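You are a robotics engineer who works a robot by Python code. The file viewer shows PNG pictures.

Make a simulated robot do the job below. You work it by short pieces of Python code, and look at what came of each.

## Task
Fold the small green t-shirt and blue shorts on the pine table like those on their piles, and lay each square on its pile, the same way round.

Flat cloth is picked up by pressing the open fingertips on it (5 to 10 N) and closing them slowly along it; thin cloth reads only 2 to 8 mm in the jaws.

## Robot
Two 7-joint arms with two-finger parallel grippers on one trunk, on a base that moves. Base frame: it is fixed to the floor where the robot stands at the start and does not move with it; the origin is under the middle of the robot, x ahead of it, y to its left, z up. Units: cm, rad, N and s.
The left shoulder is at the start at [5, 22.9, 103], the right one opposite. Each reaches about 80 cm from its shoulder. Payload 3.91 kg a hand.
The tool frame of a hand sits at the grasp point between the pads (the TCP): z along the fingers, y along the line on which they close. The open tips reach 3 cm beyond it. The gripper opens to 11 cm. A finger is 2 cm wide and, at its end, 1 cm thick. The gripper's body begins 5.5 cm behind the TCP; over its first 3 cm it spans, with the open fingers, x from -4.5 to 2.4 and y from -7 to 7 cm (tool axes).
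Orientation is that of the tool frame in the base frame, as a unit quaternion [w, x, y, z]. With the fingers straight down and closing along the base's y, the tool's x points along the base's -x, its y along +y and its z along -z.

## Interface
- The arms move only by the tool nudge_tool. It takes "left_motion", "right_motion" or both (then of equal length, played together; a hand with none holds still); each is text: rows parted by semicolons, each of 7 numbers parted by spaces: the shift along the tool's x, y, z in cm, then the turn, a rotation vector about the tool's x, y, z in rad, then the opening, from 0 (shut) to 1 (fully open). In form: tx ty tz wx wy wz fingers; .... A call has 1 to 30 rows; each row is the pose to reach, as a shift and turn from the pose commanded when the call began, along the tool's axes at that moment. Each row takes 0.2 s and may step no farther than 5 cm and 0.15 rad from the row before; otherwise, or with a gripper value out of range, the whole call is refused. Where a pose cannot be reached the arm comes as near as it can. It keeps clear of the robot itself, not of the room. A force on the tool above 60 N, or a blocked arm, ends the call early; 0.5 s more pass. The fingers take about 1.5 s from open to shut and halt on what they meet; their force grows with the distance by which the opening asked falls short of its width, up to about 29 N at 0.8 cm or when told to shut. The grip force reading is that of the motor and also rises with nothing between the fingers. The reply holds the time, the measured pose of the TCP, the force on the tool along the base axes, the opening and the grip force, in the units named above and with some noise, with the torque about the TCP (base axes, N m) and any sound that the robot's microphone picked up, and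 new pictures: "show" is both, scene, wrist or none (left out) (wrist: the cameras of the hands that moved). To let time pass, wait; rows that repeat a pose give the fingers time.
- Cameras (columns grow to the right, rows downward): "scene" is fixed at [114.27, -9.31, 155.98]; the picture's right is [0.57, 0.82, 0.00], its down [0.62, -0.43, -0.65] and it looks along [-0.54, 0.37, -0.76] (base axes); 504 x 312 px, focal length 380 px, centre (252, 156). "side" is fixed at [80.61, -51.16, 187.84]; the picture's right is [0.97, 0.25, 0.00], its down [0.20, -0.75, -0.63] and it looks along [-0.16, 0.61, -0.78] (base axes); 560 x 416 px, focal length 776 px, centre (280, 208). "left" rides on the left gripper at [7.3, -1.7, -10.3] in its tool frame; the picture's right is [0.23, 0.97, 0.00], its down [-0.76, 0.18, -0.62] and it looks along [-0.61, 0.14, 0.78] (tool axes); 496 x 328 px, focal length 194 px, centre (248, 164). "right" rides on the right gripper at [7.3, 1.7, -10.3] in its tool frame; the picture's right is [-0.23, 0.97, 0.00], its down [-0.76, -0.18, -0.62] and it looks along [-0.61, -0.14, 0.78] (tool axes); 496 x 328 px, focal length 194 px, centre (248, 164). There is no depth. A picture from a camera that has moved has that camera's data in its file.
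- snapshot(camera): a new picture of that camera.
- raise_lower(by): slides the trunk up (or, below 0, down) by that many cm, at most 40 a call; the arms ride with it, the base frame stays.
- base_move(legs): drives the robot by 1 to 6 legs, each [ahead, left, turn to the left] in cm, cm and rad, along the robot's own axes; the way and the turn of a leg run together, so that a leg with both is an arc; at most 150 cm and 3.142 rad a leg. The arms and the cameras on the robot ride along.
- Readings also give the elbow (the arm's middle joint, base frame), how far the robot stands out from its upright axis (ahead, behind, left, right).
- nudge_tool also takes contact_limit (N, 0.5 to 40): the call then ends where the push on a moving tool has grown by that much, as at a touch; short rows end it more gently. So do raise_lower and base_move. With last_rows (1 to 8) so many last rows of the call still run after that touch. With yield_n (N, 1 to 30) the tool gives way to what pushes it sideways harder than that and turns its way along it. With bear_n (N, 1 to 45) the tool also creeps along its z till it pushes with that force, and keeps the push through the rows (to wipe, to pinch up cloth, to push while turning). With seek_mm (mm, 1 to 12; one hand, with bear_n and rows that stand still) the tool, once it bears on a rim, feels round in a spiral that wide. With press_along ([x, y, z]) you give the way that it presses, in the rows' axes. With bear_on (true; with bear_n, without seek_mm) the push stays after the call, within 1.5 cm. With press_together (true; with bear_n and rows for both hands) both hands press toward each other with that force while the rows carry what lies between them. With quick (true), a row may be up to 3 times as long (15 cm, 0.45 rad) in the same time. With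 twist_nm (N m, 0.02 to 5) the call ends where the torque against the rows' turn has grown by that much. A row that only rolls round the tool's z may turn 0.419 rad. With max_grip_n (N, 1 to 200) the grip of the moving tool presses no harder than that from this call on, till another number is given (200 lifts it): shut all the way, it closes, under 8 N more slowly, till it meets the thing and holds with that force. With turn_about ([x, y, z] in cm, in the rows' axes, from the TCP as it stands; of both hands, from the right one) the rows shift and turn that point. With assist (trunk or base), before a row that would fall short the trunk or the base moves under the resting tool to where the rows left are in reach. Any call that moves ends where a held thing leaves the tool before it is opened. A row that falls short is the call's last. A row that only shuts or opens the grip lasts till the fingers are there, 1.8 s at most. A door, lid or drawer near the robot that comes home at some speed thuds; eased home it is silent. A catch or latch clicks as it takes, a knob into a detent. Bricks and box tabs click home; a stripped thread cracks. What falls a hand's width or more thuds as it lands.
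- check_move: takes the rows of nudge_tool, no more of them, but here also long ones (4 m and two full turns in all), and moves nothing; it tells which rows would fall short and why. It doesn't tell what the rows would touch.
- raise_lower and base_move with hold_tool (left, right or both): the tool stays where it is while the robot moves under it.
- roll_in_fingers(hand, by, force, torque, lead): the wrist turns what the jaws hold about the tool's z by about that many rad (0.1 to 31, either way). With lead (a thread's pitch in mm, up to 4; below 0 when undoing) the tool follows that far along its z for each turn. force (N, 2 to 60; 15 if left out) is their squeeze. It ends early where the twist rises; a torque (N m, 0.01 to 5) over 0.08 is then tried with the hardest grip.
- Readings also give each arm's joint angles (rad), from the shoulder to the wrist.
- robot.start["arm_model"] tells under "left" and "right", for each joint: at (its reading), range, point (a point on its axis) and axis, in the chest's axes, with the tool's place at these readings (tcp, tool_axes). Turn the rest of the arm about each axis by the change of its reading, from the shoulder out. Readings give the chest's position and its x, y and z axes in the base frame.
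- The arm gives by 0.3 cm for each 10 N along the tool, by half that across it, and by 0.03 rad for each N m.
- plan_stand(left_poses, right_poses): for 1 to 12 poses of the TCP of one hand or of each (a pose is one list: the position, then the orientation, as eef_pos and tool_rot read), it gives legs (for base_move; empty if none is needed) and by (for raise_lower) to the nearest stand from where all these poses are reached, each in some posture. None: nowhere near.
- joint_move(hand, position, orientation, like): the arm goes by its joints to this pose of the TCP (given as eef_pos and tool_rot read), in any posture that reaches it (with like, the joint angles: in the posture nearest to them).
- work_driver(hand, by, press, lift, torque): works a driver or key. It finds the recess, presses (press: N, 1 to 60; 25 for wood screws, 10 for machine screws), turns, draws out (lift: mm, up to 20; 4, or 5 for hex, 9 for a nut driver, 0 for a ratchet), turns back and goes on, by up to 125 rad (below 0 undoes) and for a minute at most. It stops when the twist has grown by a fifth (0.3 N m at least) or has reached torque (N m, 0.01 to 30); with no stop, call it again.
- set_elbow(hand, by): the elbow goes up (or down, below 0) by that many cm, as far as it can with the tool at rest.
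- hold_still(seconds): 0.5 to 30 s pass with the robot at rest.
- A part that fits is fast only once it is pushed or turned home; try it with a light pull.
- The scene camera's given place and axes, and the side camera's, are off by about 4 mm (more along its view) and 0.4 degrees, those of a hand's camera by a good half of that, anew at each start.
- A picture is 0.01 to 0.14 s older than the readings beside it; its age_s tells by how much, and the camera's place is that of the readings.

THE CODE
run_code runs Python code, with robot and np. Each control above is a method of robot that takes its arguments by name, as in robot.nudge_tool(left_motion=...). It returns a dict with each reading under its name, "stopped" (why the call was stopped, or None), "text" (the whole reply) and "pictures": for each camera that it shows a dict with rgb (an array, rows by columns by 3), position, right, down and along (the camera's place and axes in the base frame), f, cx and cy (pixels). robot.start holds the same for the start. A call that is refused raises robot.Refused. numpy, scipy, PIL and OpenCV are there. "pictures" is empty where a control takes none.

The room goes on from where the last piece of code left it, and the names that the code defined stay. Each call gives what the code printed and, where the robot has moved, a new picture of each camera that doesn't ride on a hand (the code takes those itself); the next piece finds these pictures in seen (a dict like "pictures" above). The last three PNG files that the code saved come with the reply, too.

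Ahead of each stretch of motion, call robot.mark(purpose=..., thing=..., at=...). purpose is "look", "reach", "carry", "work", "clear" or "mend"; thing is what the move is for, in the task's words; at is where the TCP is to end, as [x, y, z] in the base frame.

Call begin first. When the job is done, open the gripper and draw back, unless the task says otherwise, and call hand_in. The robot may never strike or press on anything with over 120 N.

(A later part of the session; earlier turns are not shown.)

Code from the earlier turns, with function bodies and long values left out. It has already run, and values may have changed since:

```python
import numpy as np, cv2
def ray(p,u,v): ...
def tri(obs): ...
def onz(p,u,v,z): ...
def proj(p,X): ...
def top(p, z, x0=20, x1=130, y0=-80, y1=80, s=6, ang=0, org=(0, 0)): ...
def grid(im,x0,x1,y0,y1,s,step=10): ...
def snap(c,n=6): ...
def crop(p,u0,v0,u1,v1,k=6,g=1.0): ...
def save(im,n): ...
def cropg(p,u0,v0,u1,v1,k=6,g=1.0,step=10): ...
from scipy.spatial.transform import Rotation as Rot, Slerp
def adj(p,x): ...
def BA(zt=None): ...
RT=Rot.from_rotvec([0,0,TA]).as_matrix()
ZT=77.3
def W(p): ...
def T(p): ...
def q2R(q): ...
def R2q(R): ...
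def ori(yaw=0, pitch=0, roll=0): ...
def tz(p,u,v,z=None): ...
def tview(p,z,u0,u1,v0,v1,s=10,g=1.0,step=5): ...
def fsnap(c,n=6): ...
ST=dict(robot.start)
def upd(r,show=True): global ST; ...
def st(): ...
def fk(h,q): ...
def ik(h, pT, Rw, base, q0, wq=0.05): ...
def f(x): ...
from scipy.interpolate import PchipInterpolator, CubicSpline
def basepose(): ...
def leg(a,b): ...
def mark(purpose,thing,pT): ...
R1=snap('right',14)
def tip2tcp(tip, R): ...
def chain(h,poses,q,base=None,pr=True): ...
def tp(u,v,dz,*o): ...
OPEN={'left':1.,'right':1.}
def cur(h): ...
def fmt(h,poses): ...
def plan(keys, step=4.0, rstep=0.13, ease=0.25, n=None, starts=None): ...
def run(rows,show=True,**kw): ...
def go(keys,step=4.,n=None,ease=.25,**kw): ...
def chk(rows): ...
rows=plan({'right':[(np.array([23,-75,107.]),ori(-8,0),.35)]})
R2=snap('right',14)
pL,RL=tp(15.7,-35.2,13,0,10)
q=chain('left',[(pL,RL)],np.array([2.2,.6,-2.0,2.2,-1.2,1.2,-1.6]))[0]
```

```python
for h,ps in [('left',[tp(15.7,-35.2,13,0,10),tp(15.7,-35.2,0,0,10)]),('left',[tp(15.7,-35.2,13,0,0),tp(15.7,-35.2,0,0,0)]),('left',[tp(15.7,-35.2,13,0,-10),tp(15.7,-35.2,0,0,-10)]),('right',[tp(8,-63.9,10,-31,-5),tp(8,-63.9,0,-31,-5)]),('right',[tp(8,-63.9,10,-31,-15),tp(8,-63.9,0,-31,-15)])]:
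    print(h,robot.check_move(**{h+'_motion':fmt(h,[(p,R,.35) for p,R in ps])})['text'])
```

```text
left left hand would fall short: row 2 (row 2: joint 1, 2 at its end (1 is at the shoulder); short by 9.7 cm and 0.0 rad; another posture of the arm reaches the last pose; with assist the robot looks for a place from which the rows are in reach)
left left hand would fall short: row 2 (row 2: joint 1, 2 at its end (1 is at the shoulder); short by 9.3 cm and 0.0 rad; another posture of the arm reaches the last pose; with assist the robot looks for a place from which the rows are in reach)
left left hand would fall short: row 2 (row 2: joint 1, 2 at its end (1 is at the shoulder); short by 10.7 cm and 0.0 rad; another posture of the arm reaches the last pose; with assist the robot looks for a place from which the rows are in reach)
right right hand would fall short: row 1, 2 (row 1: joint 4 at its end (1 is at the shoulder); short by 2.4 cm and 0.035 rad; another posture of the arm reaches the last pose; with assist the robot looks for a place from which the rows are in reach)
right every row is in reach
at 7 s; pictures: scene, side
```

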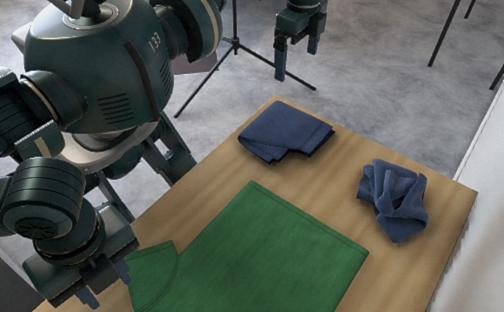

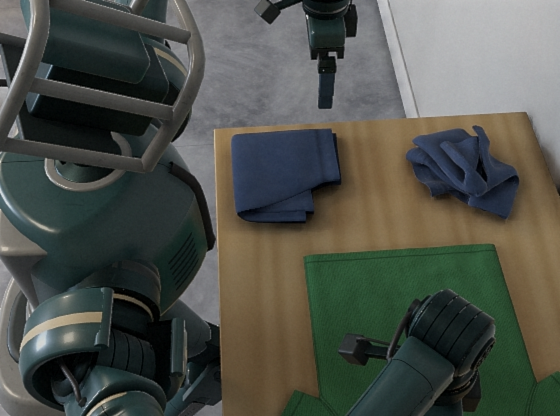

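```python
done=False
for cand in [(17,-33,14,0,0),(20,-32,17,0,0),(24,-28,20,0,0),(24,-24,26,0,0)]:
    pL,RL=tp(*cand)
    for q0 in ([2.2,.6,-2.0,2.2,-1.2,1.2,-1.6],[1.9,.9,-1.8,2.1,-1.4,1.5,-1.8]):
        q=chain('left',[(pL,RL)],np.array(q0))[0]
        mark('reach','green t-shirt',pL)
        try:
            r=upd(robot.joint_move(hand='left',position=[float(x) for x in W(pL)],orientation=[float(x) for x in R2q(RL)],like=[float(x) for x in q]));done=True;break
        except robot.Refused as e: print('refused',e)
    if done:break
```

```text
left [ 17.  -33.   94.3] err 0.0 [ 2.15  0.65 -2.07  2.23 -1.27  1.21 -1.72] elbow [ 11.  -5. 123.]
refused it found no way there; nothing moved
left [ 17.  -33.   94.3] err 0.0 [ 1.87  0.73 -1.77  2.23 -1.39  1.44 -1.66] elbow [ 12.  -4. 117.]
left tcp [ 17.07 -33.    94.28] F [0.1, 0.0, -0.1] w 10.99 g 0.0 elb [ 12.4  -3.6 117.6] q [ 1.91  0.73 -1.8   2.24 -1.38  1.41 -1.66]
right tcp [ 22.99 -75.02 107.09] F [0.1, 0.0, -0.4] w 3.8 g 0.0 elb [  0.6 -94.6 121.3] q [ 2.37  1.06 -2.01  1.9  -1.14  1.7  -2.23]
base [-16.6 -45.2] -0.7 chest z 109.93 out [44.0, 30.0, 49.0, 56.0] t 11.2
at 11 s; pictures: scene, side
```

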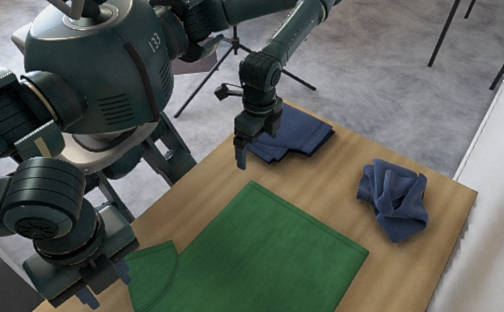

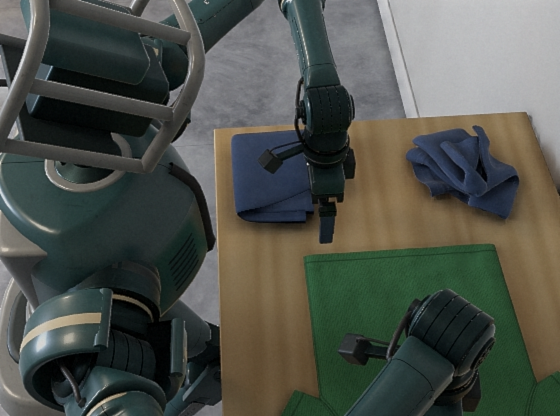

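```python
L2=snap('left',3)
rows=plan({'left':[(*tp(15.9,-34.8,6.5,0,3),.45),(*tp(15.7,-35.2,1.6,0,5),.35)],'right':[(*tp(11.5,-66,9,-25,-12),.35),(*tp(8.0,-63.8,1.6,-31,-12),.35)]})
chk(rows)
mark('reach','green t-shirt',rows['right'][-1][0])
run(rows)
L3=snap('left',3);R3=snap('right',6)
save(np.vstack([crop(L3,0,0,496,220,2),crop(R3,0,0,496,220,2)]),'a.png')
save(np.hstack([tview(L3,ZT+.2,3,25,-45,-25,25,.8),tview(R3,ZT+.2,0,22,-75,-53,25,.8)]),'b.png')
```

```text
every row is in reach
left tcp [ 15.35 -35.17  81.9 ] F [0.1, -0.1, 0.1] w 3.86 g 0.1 elb [ 15.9  -7.  111.3] q [ 1.65  0.59 -2.01  2.27 -1.87  1.24 -1.4 ]
right tcp [  8.55 -64.13  81.8 ] F [0.0, 0.0, -0.3] w 3.8 g 0.1 elb [  6.9 -93.3 112.1] q [ 1.74  0.98 -2.18  2.41 -1.66  1.12 -1.23]
base [-16.6 -45.2] -0.7 chest z 110.1 out [38.0, 30.0, 46.0, 54.0] t 13.6
 err left [-0.09  0.03  0.01] 0.006 rows 10
 err right [ 0.02 -0.01 -0.03] 0.006 rows 10
["left joints allow a turn about the tool's z of: [1.745, -4.538]", "right joints allow a turn about the tool's z of: [4.189, -1.745]"]
at 14 s; pictures: scene, side, a.png, b.png
```

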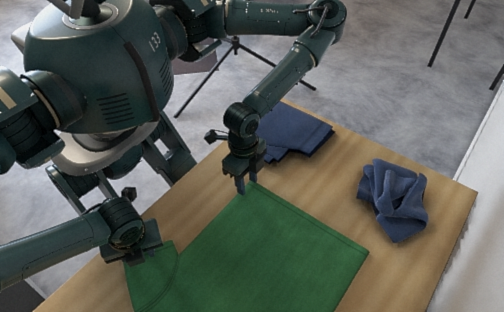

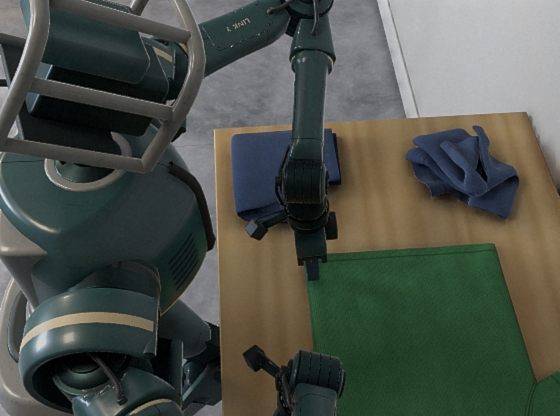

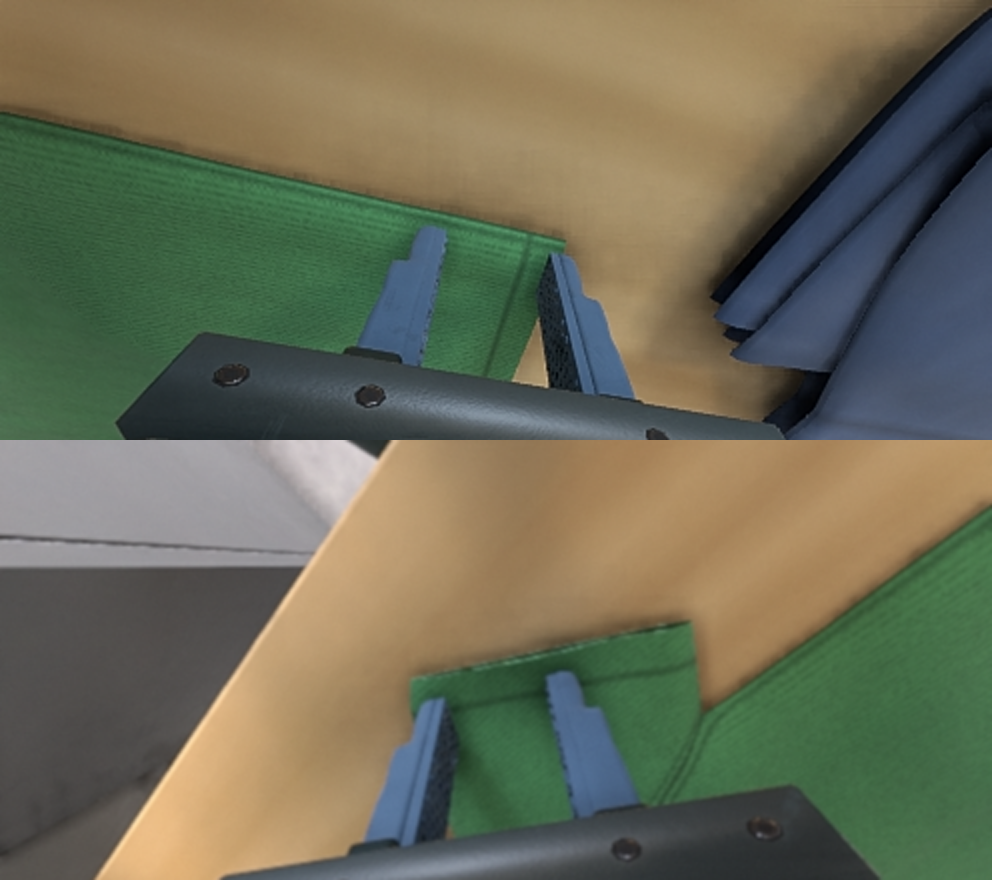

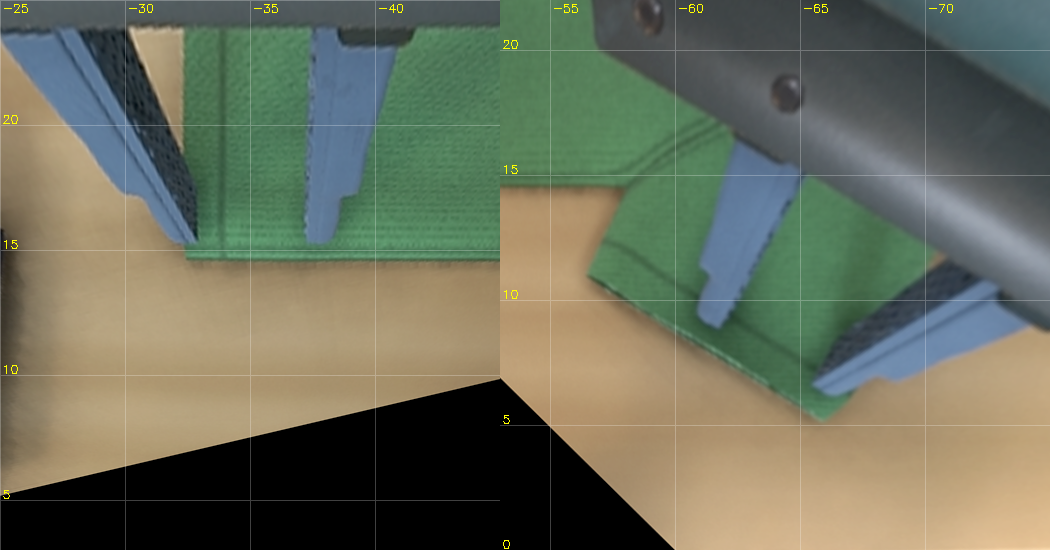

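```python
def press(hs,n=7,rows=5,dz=0,shift=None,**kw):
    R={}
    for h in hs:
        p,Rr=cur(h);d=np.array((shift or {}).get(h,(0,0,0)),float)+[0,0,dz]
        R[h]=[(p+d*min(1,(i+1)/2),Rr,OPEN[h]) for i in range(rows)]
    return run(R,bear_n=n,**kw)
def shut(hs,n=7,rows=8,shift=None,**kw):
    R={}
    for h in hs:
        p,Rr=cur(h);d=np.array((shift or {}).get(h,(0,0,0)),float)
        R[h]=[(p+d*(i+1)/rows,Rr,OPEN[h]*(1-(i+1)/rows)) for i in range(rows)]
        R[h]+=[R[h][-1]]*1
    return run(R,bear_n=n,**kw) if n else run(R,**kw)
mark('work','green t-shirt',(15.4,-35.5,80.4))
r=press(['left','right'],7,5,-.7,{'left':(0,-.3,0)})
```

```text
left tcp [ 15.39 -35.49  80.97] F [-0.2, 0.9, 6.6] w 3.89 g 0.5 elb [ 16.2  -7.6 110.7] q [ 1.62  0.57 -2.02  2.26 -1.9   1.24 -1.39]
right tcp [  8.56 -64.1   81.24] F [-0.1, -0.6, 6.4] w 3.8 g 0.1 elb [  7.  -93.3 111.8] q [ 1.72  0.97 -2.19  2.41 -1.69  1.1  -1.22]
base [-16.6 -45.2] -0.7 chest z 110.08 out [38.0, 30.0, 45.0, 54.0] t 14.8
 err left [ 0.04 -0.02 -0.23] 0.006 rows 5
 err right [0.01 0.03 0.14] 0.012 rows 5
["left joints allow a turn about the tool's z of: [1.745, -4.712]", "right joints allow a turn about the tool's z of: [4.189, -1.745]"]
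at 15 s; pictures: scene, side
```

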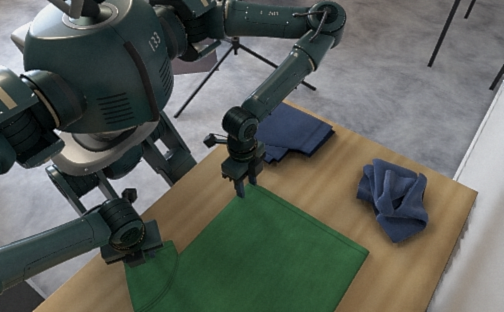

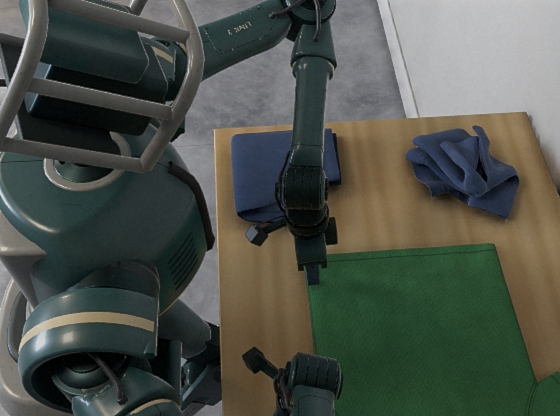

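```python
r=shut(['left','right'],7,8,{'left':(0,-.8,0)})
def wr(name='a.png',hs=('left','right'),n=3,v1=220):
    ps={h:snap(h,n) for h in hs}
    save(np.vstack([crop(ps[h],0,0,496,v1,2,.85) for h in hs]),name);return ps
ps=wr()
```

```text
left tcp [ 15.37 -36.34  80.97] F [-0.6, 1.6, 8.8] w 0.49 g 7.7 elb [ 16.7  -8.4 110.5] q [ 1.62  0.54 -2.01  2.24 -1.9   1.24 -1.37]
right tcp [  8.58 -64.11  81.25] F [0.7, 0.9, 6.8] w 0.46 g 6.4 elb [  6.9 -93.4 111.7] q [ 1.72  0.98 -2.19  2.41 -1.69  1.1  -1.23]
base [-16.6 -45.2] -0.7 chest z 110.1 out [38.0, 30.0, 44.0, 54.0] t 17.7
 err left [-0.02 -0.05  0.  ] 0.002 rows 9
 err right [ 0.02 -0.01  0.01] 0.004 rows 9
["left joints allow a turn about the tool's z of: [1.745, -4.712]", "right joints allow a turn about the tool's z of: [4.189, -1.745]"]
at 18 s; pictures: scene, side, a.png
```

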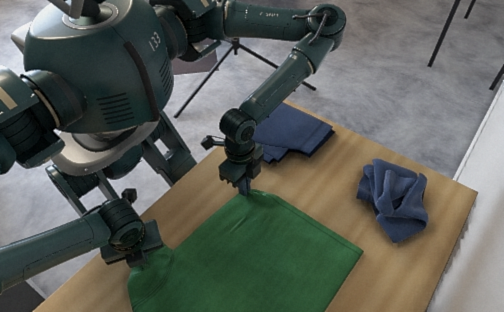

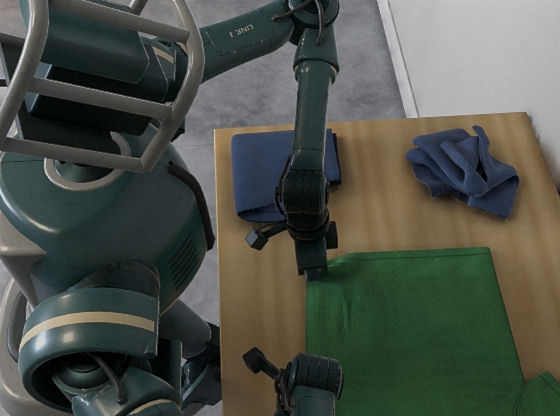

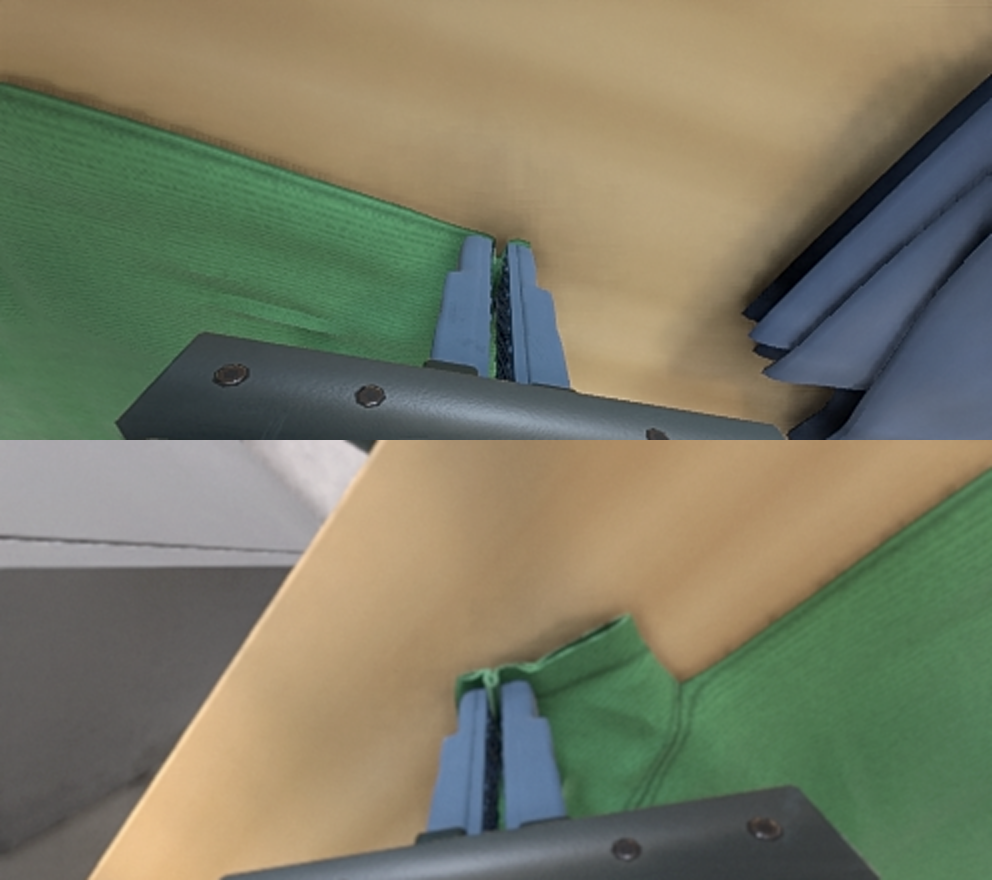

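```python
ZT=77.6
def both(name='b.png',z=None,u0=0,u1=64,v0=-80,v1=0,s=10,g=.7,n=4):
    global Sx,Cx
    Sx=fsnap('side',n);Cx=fsnap('scene',n);z=ZT+.2 if z is None else z
    save(np.hstack([tview(Sx,z,u0,u1,v0,v1,s,g),tview(Cx,z,u0,u1,v0,v1,s,g)]),name)
both(v0=-80,v1=-25,s=14,z=77.5)
```

```text
at 18 s; pictures: b.png
```

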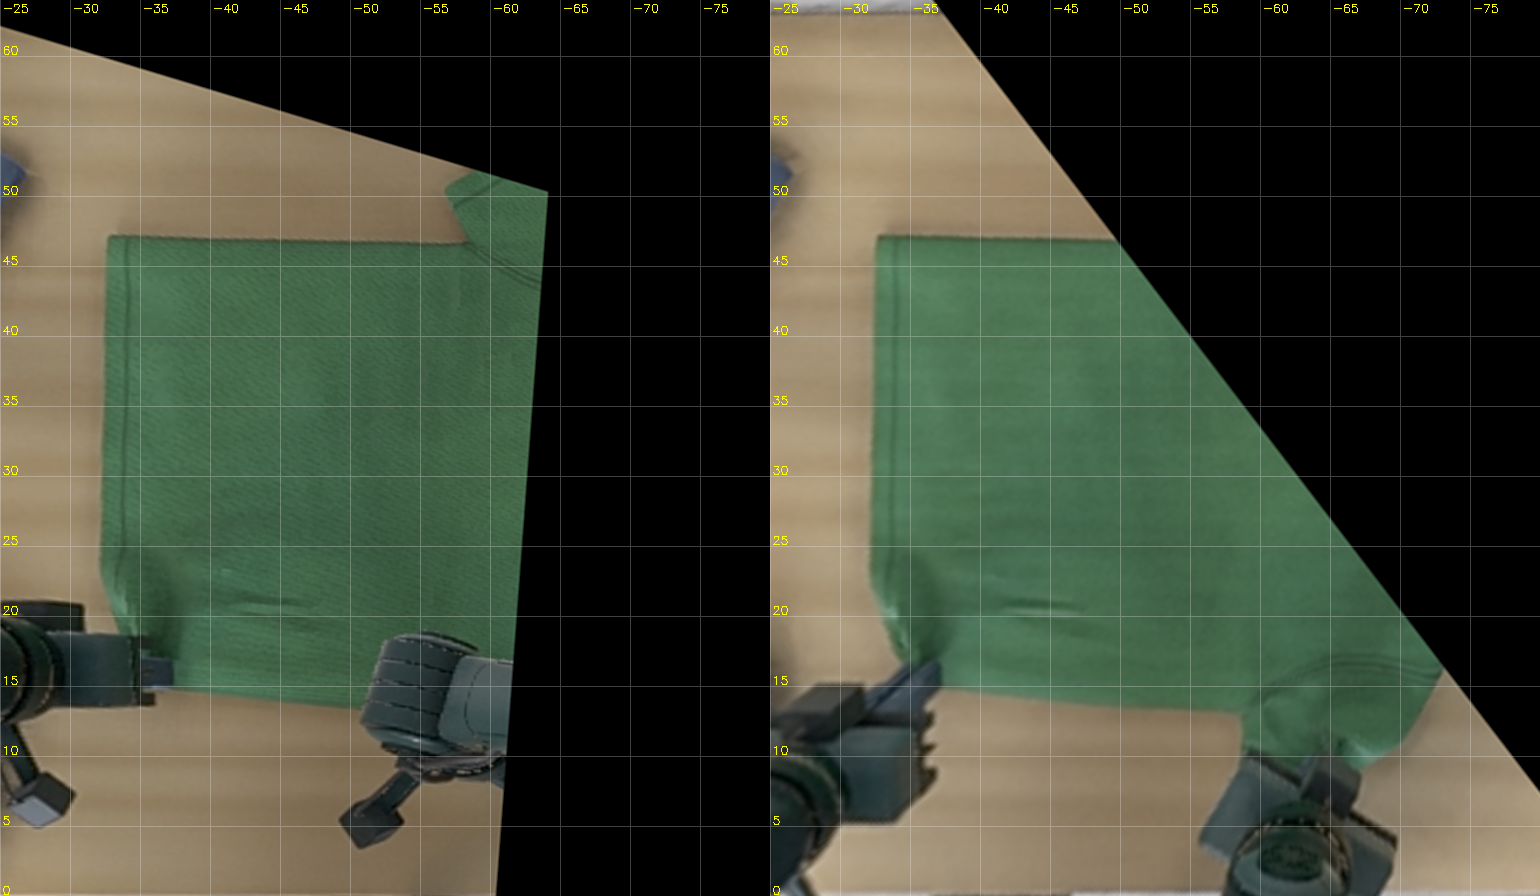

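```python
def tip(h): p,R=cur(h);return p+3*(RT.T@R[:,2])
def arc(h,end,height,R1,N=14,g=0.,vmid=(0,0,0)):
    a=tip(h);R0_=cur(h)[1];end=np.array(end,float);sl=Slerp([0,1],Rot.from_matrix([R0_,R1]));out=[]
    t=(np.arange(N)+.5)/N;vv=np.minimum(1,.35+.65*np.minimum(t,1-t)/.25);ss=np.cumsum(vv);ss/=ss[-1]
    for s in ss:
        s=min(s,1.);w=(1-np.cos(np.pi*s))/2
        p=a+(end-a)*w+np.array([0,0,height*np.sin(np.pi*s)])+np.array(vmid)*np.sin(np.pi*s);R=sl(s).as_matrix()
        out.append((tip2tcp(p,R),R,g))
    return out
rows={'left':arc('left',(25.8,-36.0,ZT+2.2),4.0,ori(0,-40),16),'right':arc('right',(32.3,-64.0,ZT+2.4),9.8,ori(8,-33),16)}
chk(rows)
mark('work','green t-shirt',rows['right'][-1][0])
run(rows)
ps=wr();both(v0=-80,v1=-25,s=14,z=77.8)
```

```text
every row is in reach
left tcp [ 27.7  -35.97  81.79] F [0.4, 0.2, 0.9] w 0.46 g 7.4 elb [ 19.1 -16.3 105.6] q [ 1.44  0.27 -1.83  1.07 -1.04  1.75 -2.35]
right tcp [ 33.86 -63.78  82.15] F [0.3, 0.4, -0.2] w 0.43 g 5.6 elb [ 18.7 -75.3 107.6] q [ 1.51  0.27 -1.96  0.85 -1.12  1.77 -2.76]
base [-16.6 -45.2] -0.7 chest z 110.08 out [66.0, 30.0, 37.0, 37.0] t 21.5
 err left [-0.03  0.03 -0.31] 0.004 rows 16
 err right [-0.06 -0.   -0.37] 0.005 rows 16
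["left joints allow a turn about the tool's z of: [0.698, -5.585]", "right joints allow a turn about the tool's z of: [5.934, -0.175]"]
at 22 s; pictures: scene, side, a.png, b.png
```

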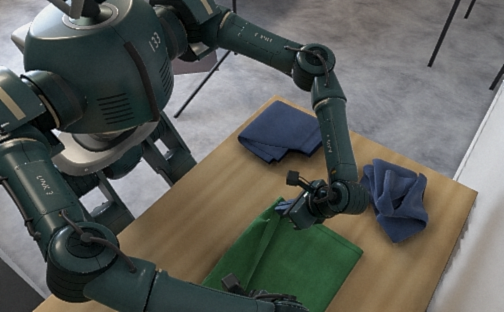

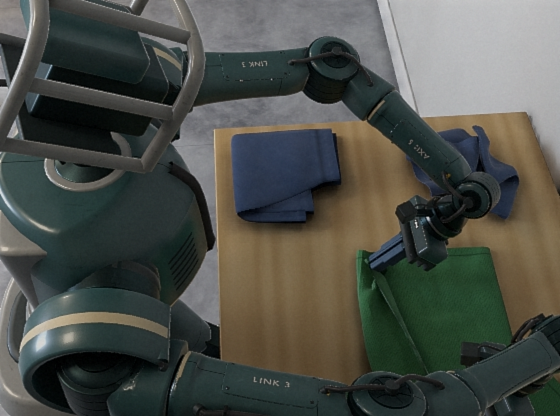

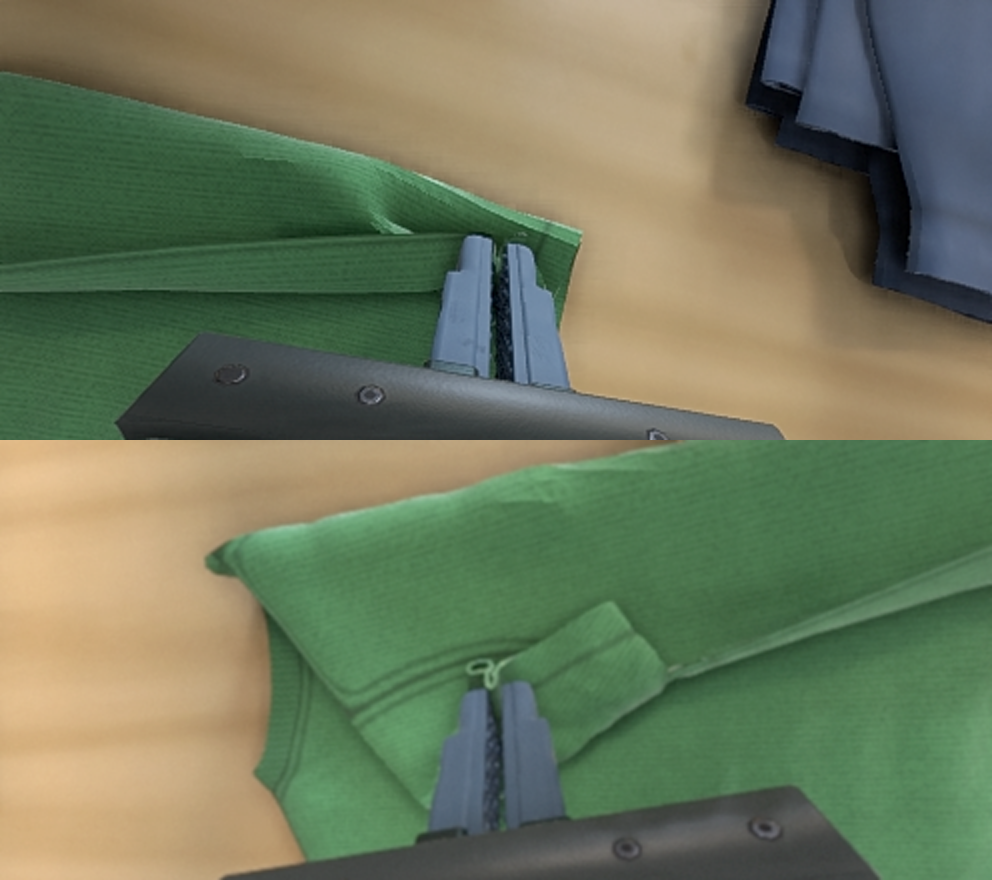

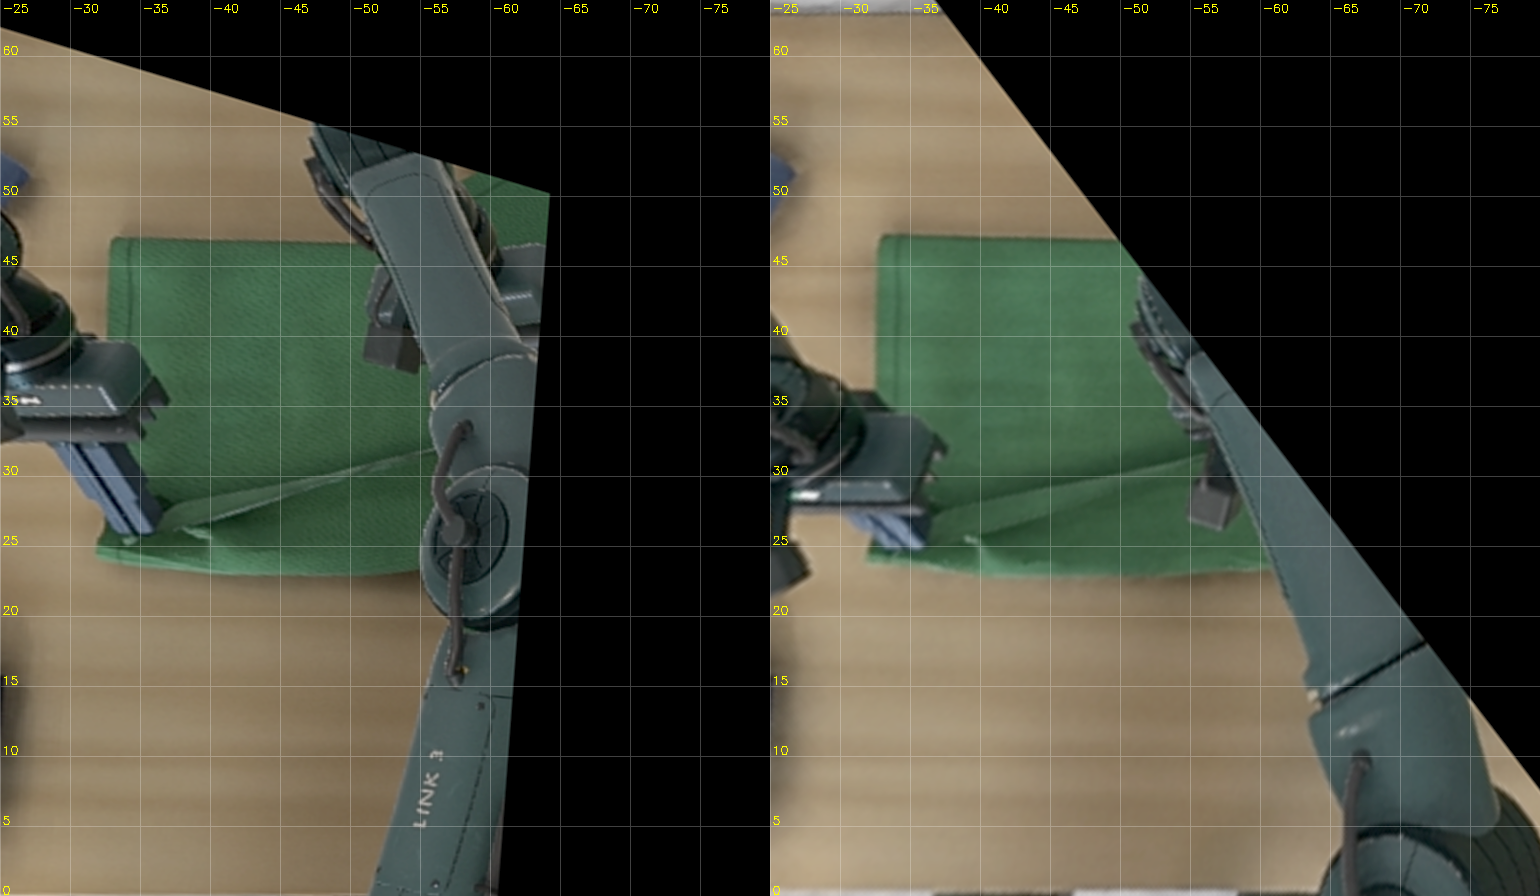

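```python
ps={h:snap(h,6) for h in('left','right')}
save(np.hstack([tview(ps['left'],ZT+.7,15,45,-58,-26,24,.75),tview(ps['right'],ZT+.7,15,45,-82,-48,24,.75)]),'a.png')
save(np.hstack([crop(Sx,345,235,445,375,6,.6),crop(Cx,200,180,330,312,6.364,.6)[:840]]),'b.png')
```

```text
at 22 s; pictures: a.png, b.png
```

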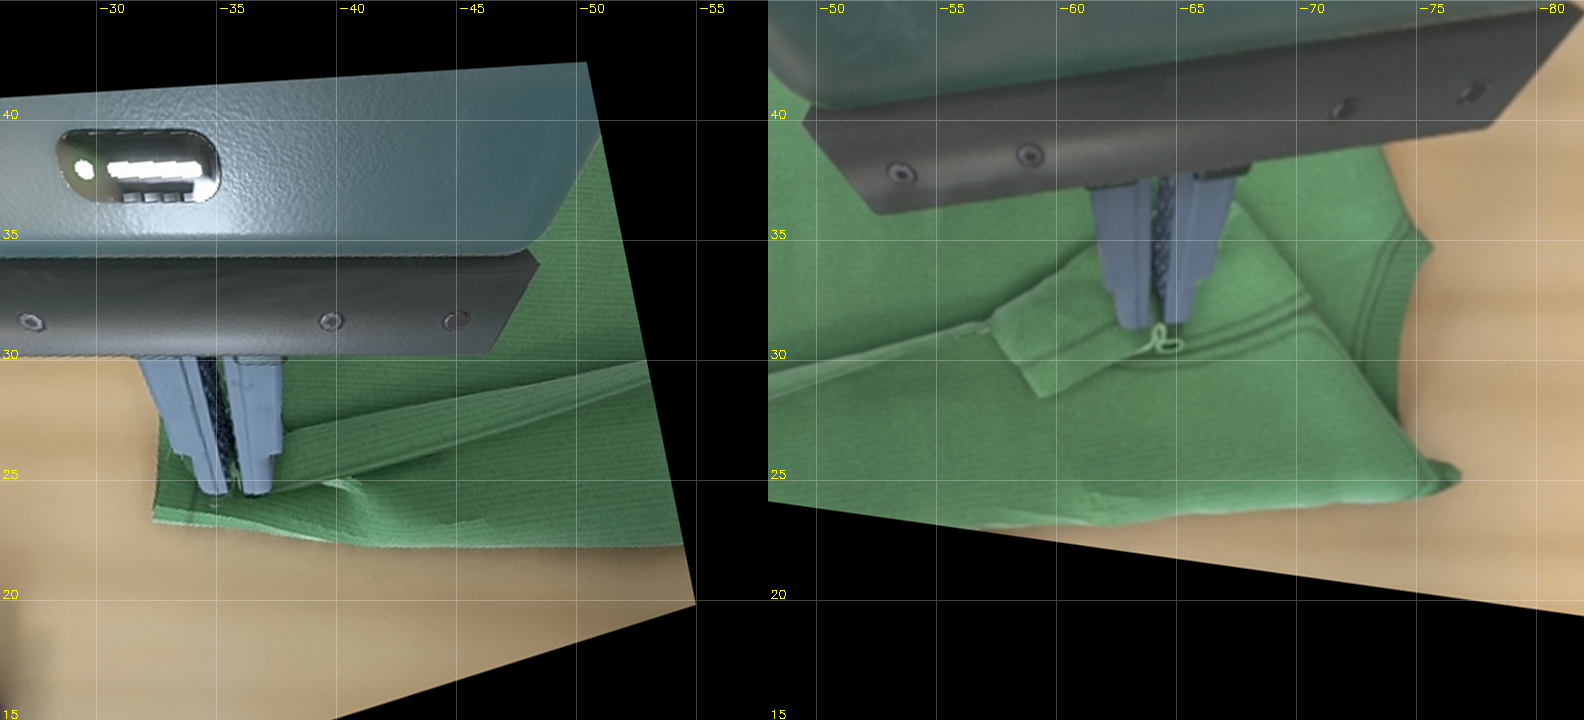

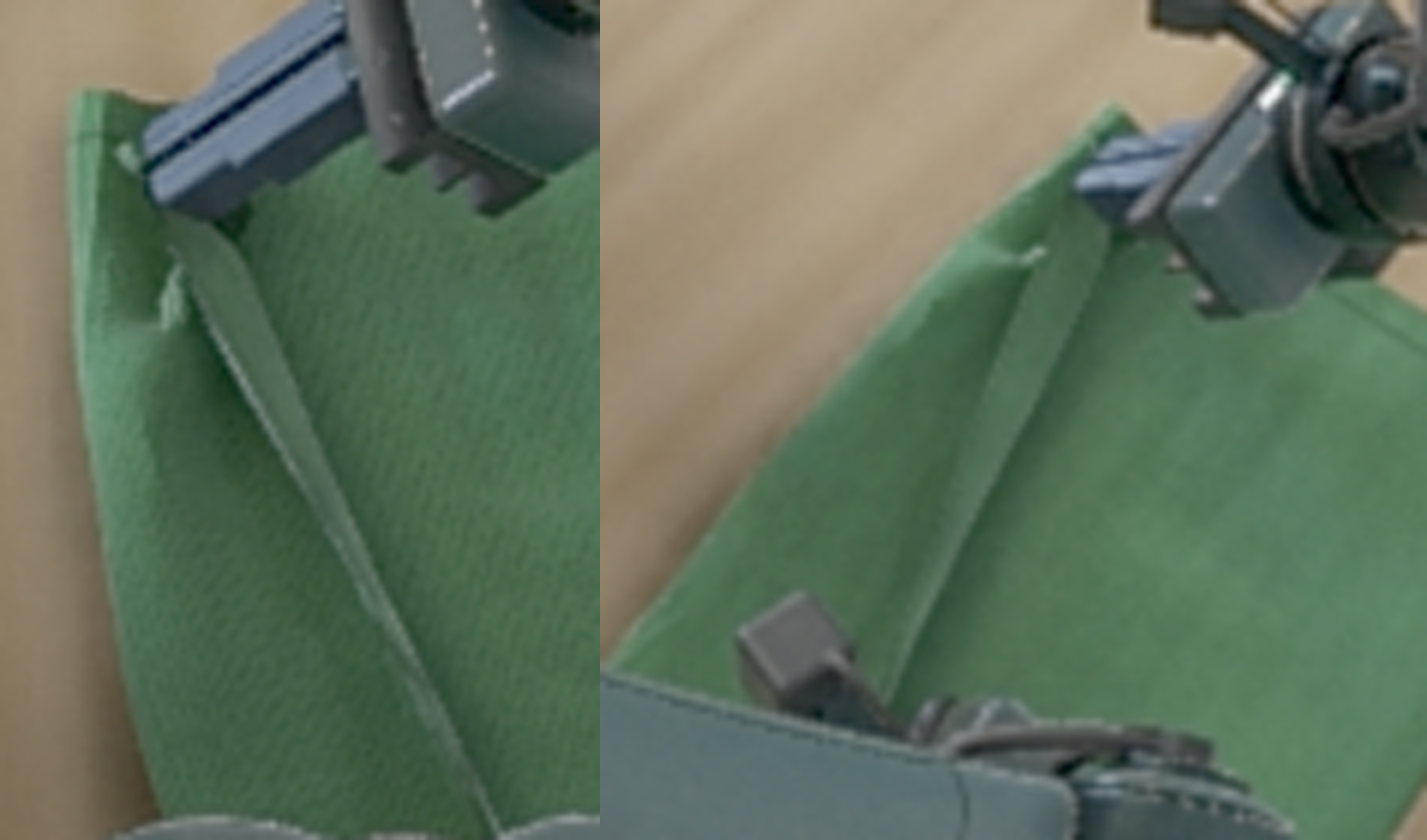

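```python
def line(h,pts,ns,g=0.,start=None):
    # straight pieces through fingertip points: pts=[(tip,R)], ns rows each
    a,Ra=(tip(h),cur(h)[1]) if start is None else start;out=[]
    for (b,Rb),n in zip(pts,ns):
        b=np.array(b,float);sl=Slerp([0,1],Rot.from_matrix([Ra,Rb]))
        for i in range(1,n+1):
            R=sl(i/n).as_matrix();out.append((tip2tcp(a+(b-a)*i/n,R),R,g))
        a,Ra=b,Rb
    return out
rows={'left':line('left',[((20,-36,ZT+4.6),ori(0,-42)),((22.8,-35.8,ZT+2.4),ori(0,-52))],[7,7]),
      'right':line('right',[((19,-64,ZT+10.5),ori(0,-35)),((27,-64,ZT+2.6),ori(8,-46))],[7,7])}
chk(rows)
```

```text
every row is in reach
at 22 s; pictures: scene, side
```

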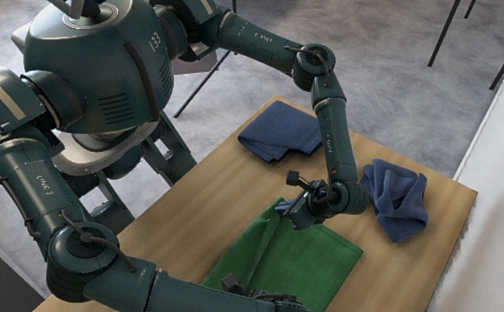

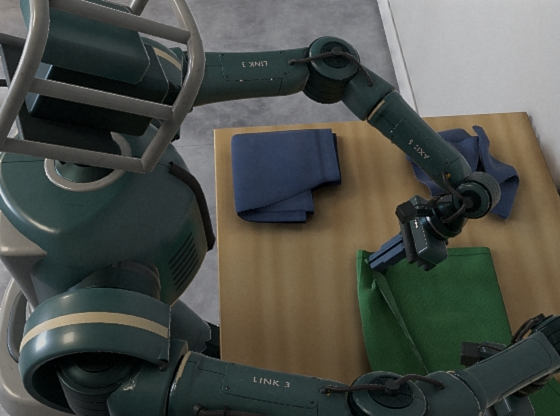

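```python
mark('mend','green t-shirt',rows['right'][-1][0])
run(rows)
ps=wr(n=4);Sx=fsnap('side',3);Cx=fsnap('scene',3)
save(np.hstack([tview(ps['left'],ZT+.7,15,45,-58,-26,24,.75),tview(ps['right'],ZT+.7,15,45,-82,-48,24,.75)]),'b.png')
save(np.hstack([crop(Sx,330,235,430,375,6,.6),crop(Cx,190,175,320,307,6.364,.6)[:840]]),'c.png')
```

```text
left tcp [ 25.2  -35.83  81.89] F [-0.1, -0.3, 0.4] w 0.46 g 8.2 elb [ 19.  -17.2 104.1] q [ 1.4   0.24 -1.85  1.   -0.92  1.88 -2.37]
right tcp [ 29.21 -63.76  82.31] F [0.3, 0.3, -0.3] w 0.43 g 6.9 elb [ 18.5 -75.6 106.6] q [ 1.48  0.28 -1.98  0.91 -1.02  1.91 -2.71]
base [-16.6 -45.2] -0.7 chest z 110.03 out [65.0, 30.0, 36.0, 37.0] t 24.8
 err left [ 0.04 -0.03  0.04] 0.001 rows 14
 err right [ 0.08 -0.06  0.03] 0.005 rows 14
["left joints allow a turn about the tool's z of: [0.698, -5.585]", "right joints allow a turn about the tool's z of: [5.76, -0.349]"]
at 25 s; pictures: scene, side, a.png, b.png, c.png
```

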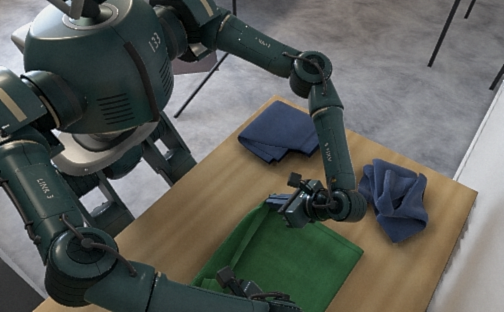

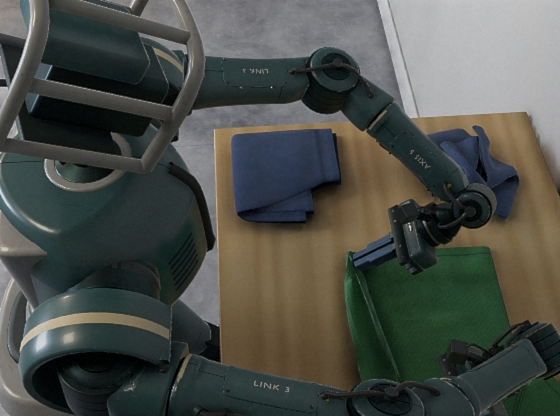

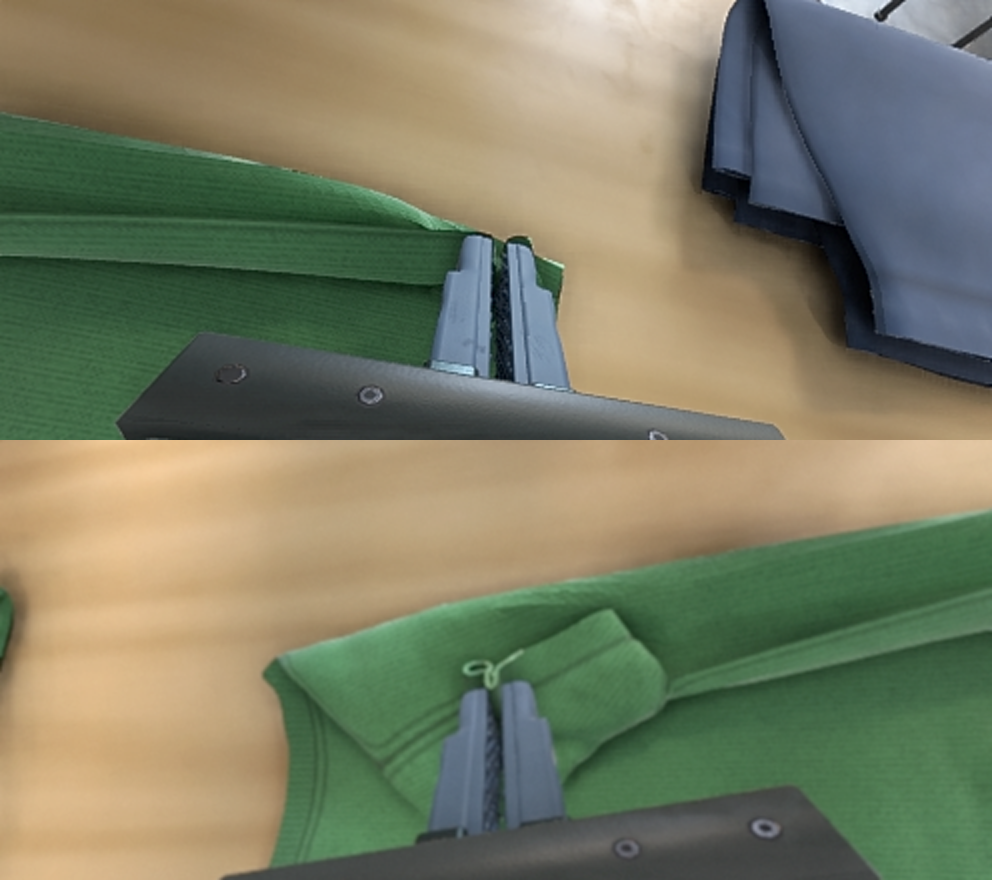

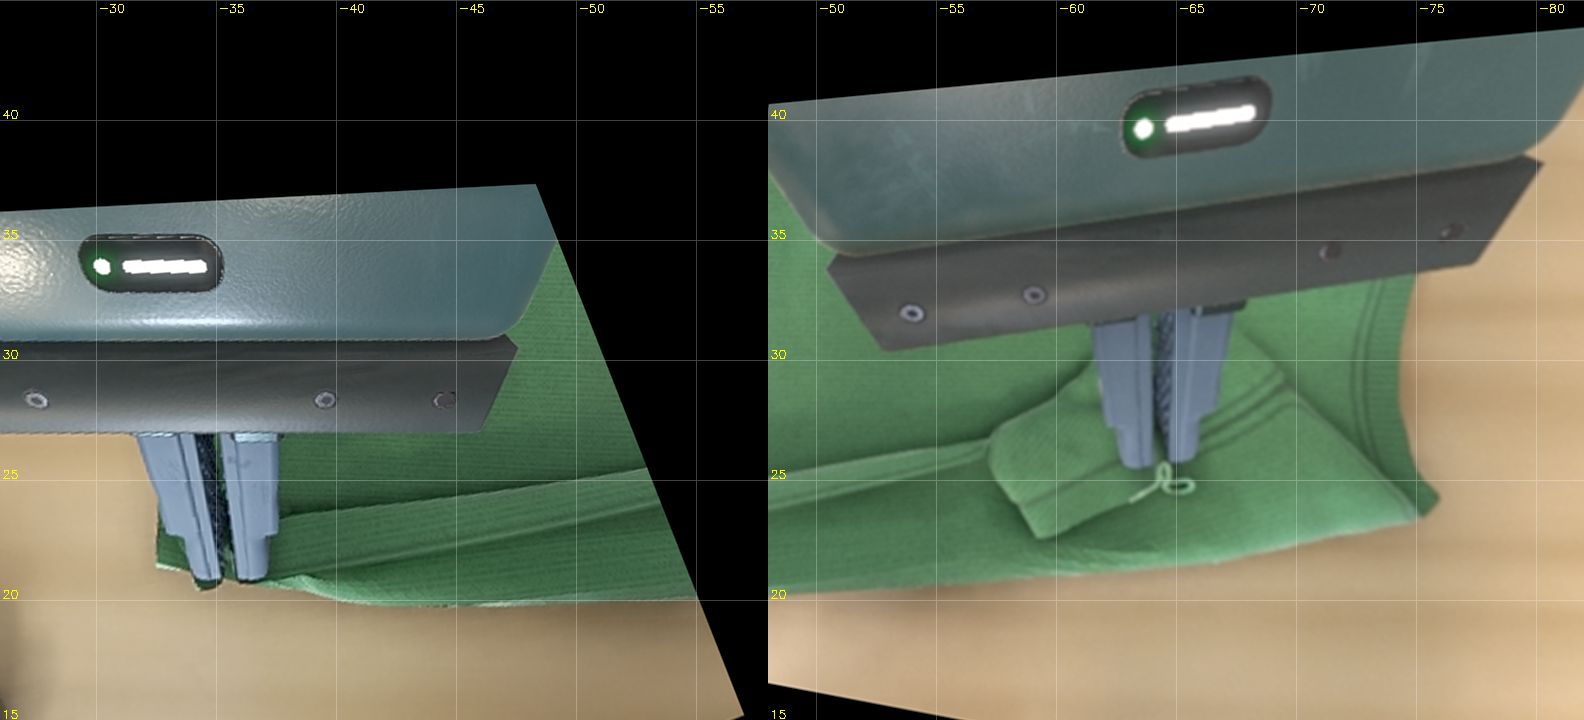

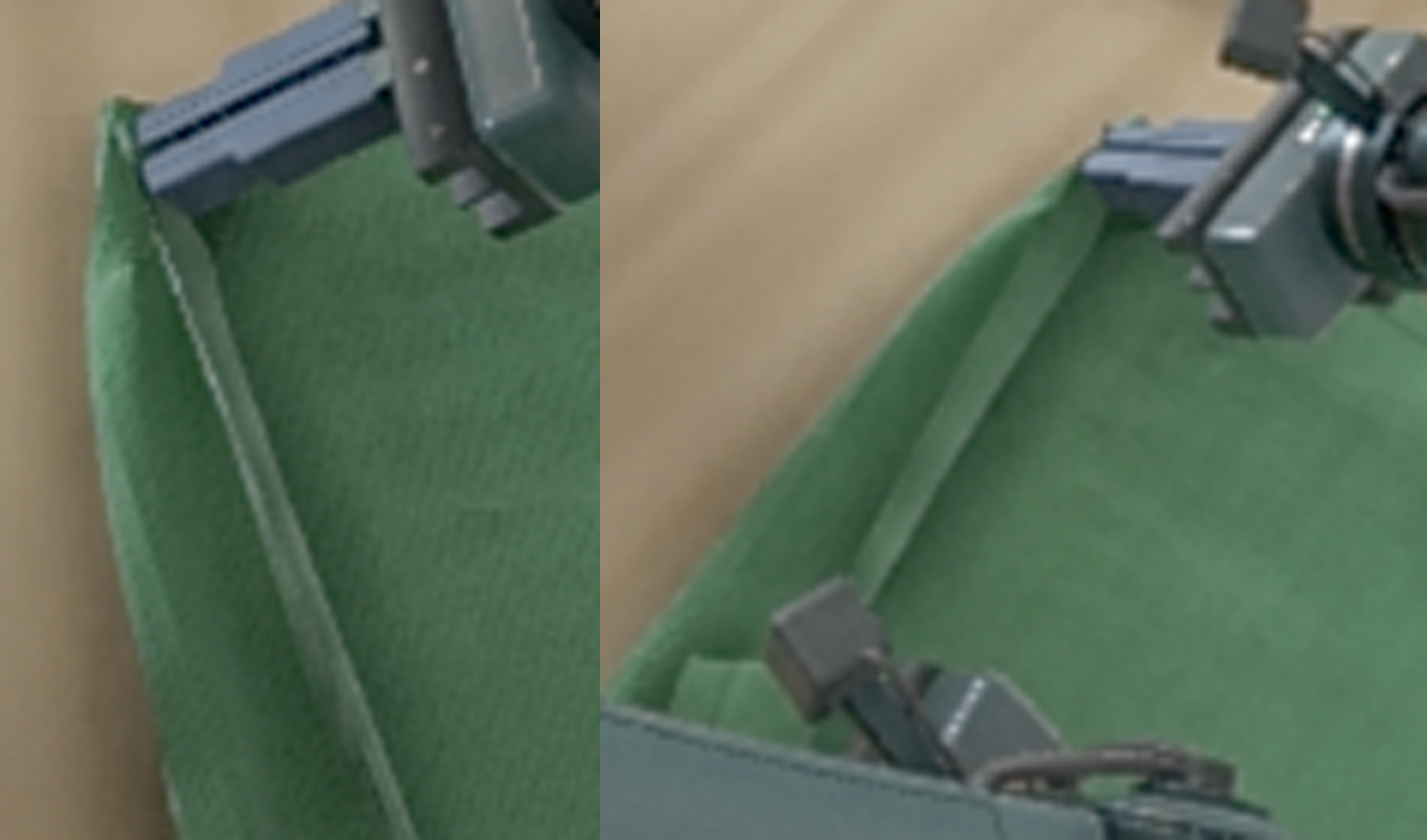

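```python
def setg(rows,gs): return [(p,R,g) for (p,R,_),g in zip(rows,gs)]
rl=line('left',[((24.3,-35.3,ZT+2.2),ori(0,-52)),((29,-35.3,ZT+2.4),ori(0,-40)),((38,-35.3,ZT+10),ori(0,0))],[4,4,6])
rr=line('right',[((28.5,-64.6,ZT+2.3),ori(8,-44)),((35,-65,ZT+2.6),ori(8,-25)),((42,-65,ZT+13),ori(0,8))],[4,4,6])
gs=[.1,.2,.3,.35]+[.35]*10
rows={'left':setg(rl,gs),'right':setg(rr,gs)}
chk(rows)
mark('clear','green t-shirt',rows['right'][-1][0])
run(rows)
ps=wr(n=4);both(v0=-80,v1=-25,s=14,z=77.9)
```

```text
every row is in reach
left tcp [ 37.95 -35.24  90.52] F [-0.1, 0.0, -0.2] w 3.83 g 0.0 elb [ 18.2 -13.  114.5] q [ 1.74  0.39 -1.86  1.33 -1.35  1.39 -2.23]
right tcp [ 41.53 -65.02  93.6 ] F [0.1, 0.0, -0.1] w 3.8 g 0.0 elb [ 15.1 -82.8 116.8] q [ 1.85  0.54 -1.96  1.32 -1.37  1.3  -2.42]
base [-16.6 -45.2] -0.7 chest z 110.02 out [62.0, 30.0, 40.0, 44.0] t 28.7
 err left [-0.05  0.06 -0.08] 0.006 rows 14
 err right [-0.05 -0.02  0.03] 0.002 rows 14
["left joints allow a turn about the tool's z of: [0.698, -5.411]", "right joints allow a turn about the tool's z of: [5.585, -0.524]"]
at 29 s; pictures: scene, side, a.png, b.png
```

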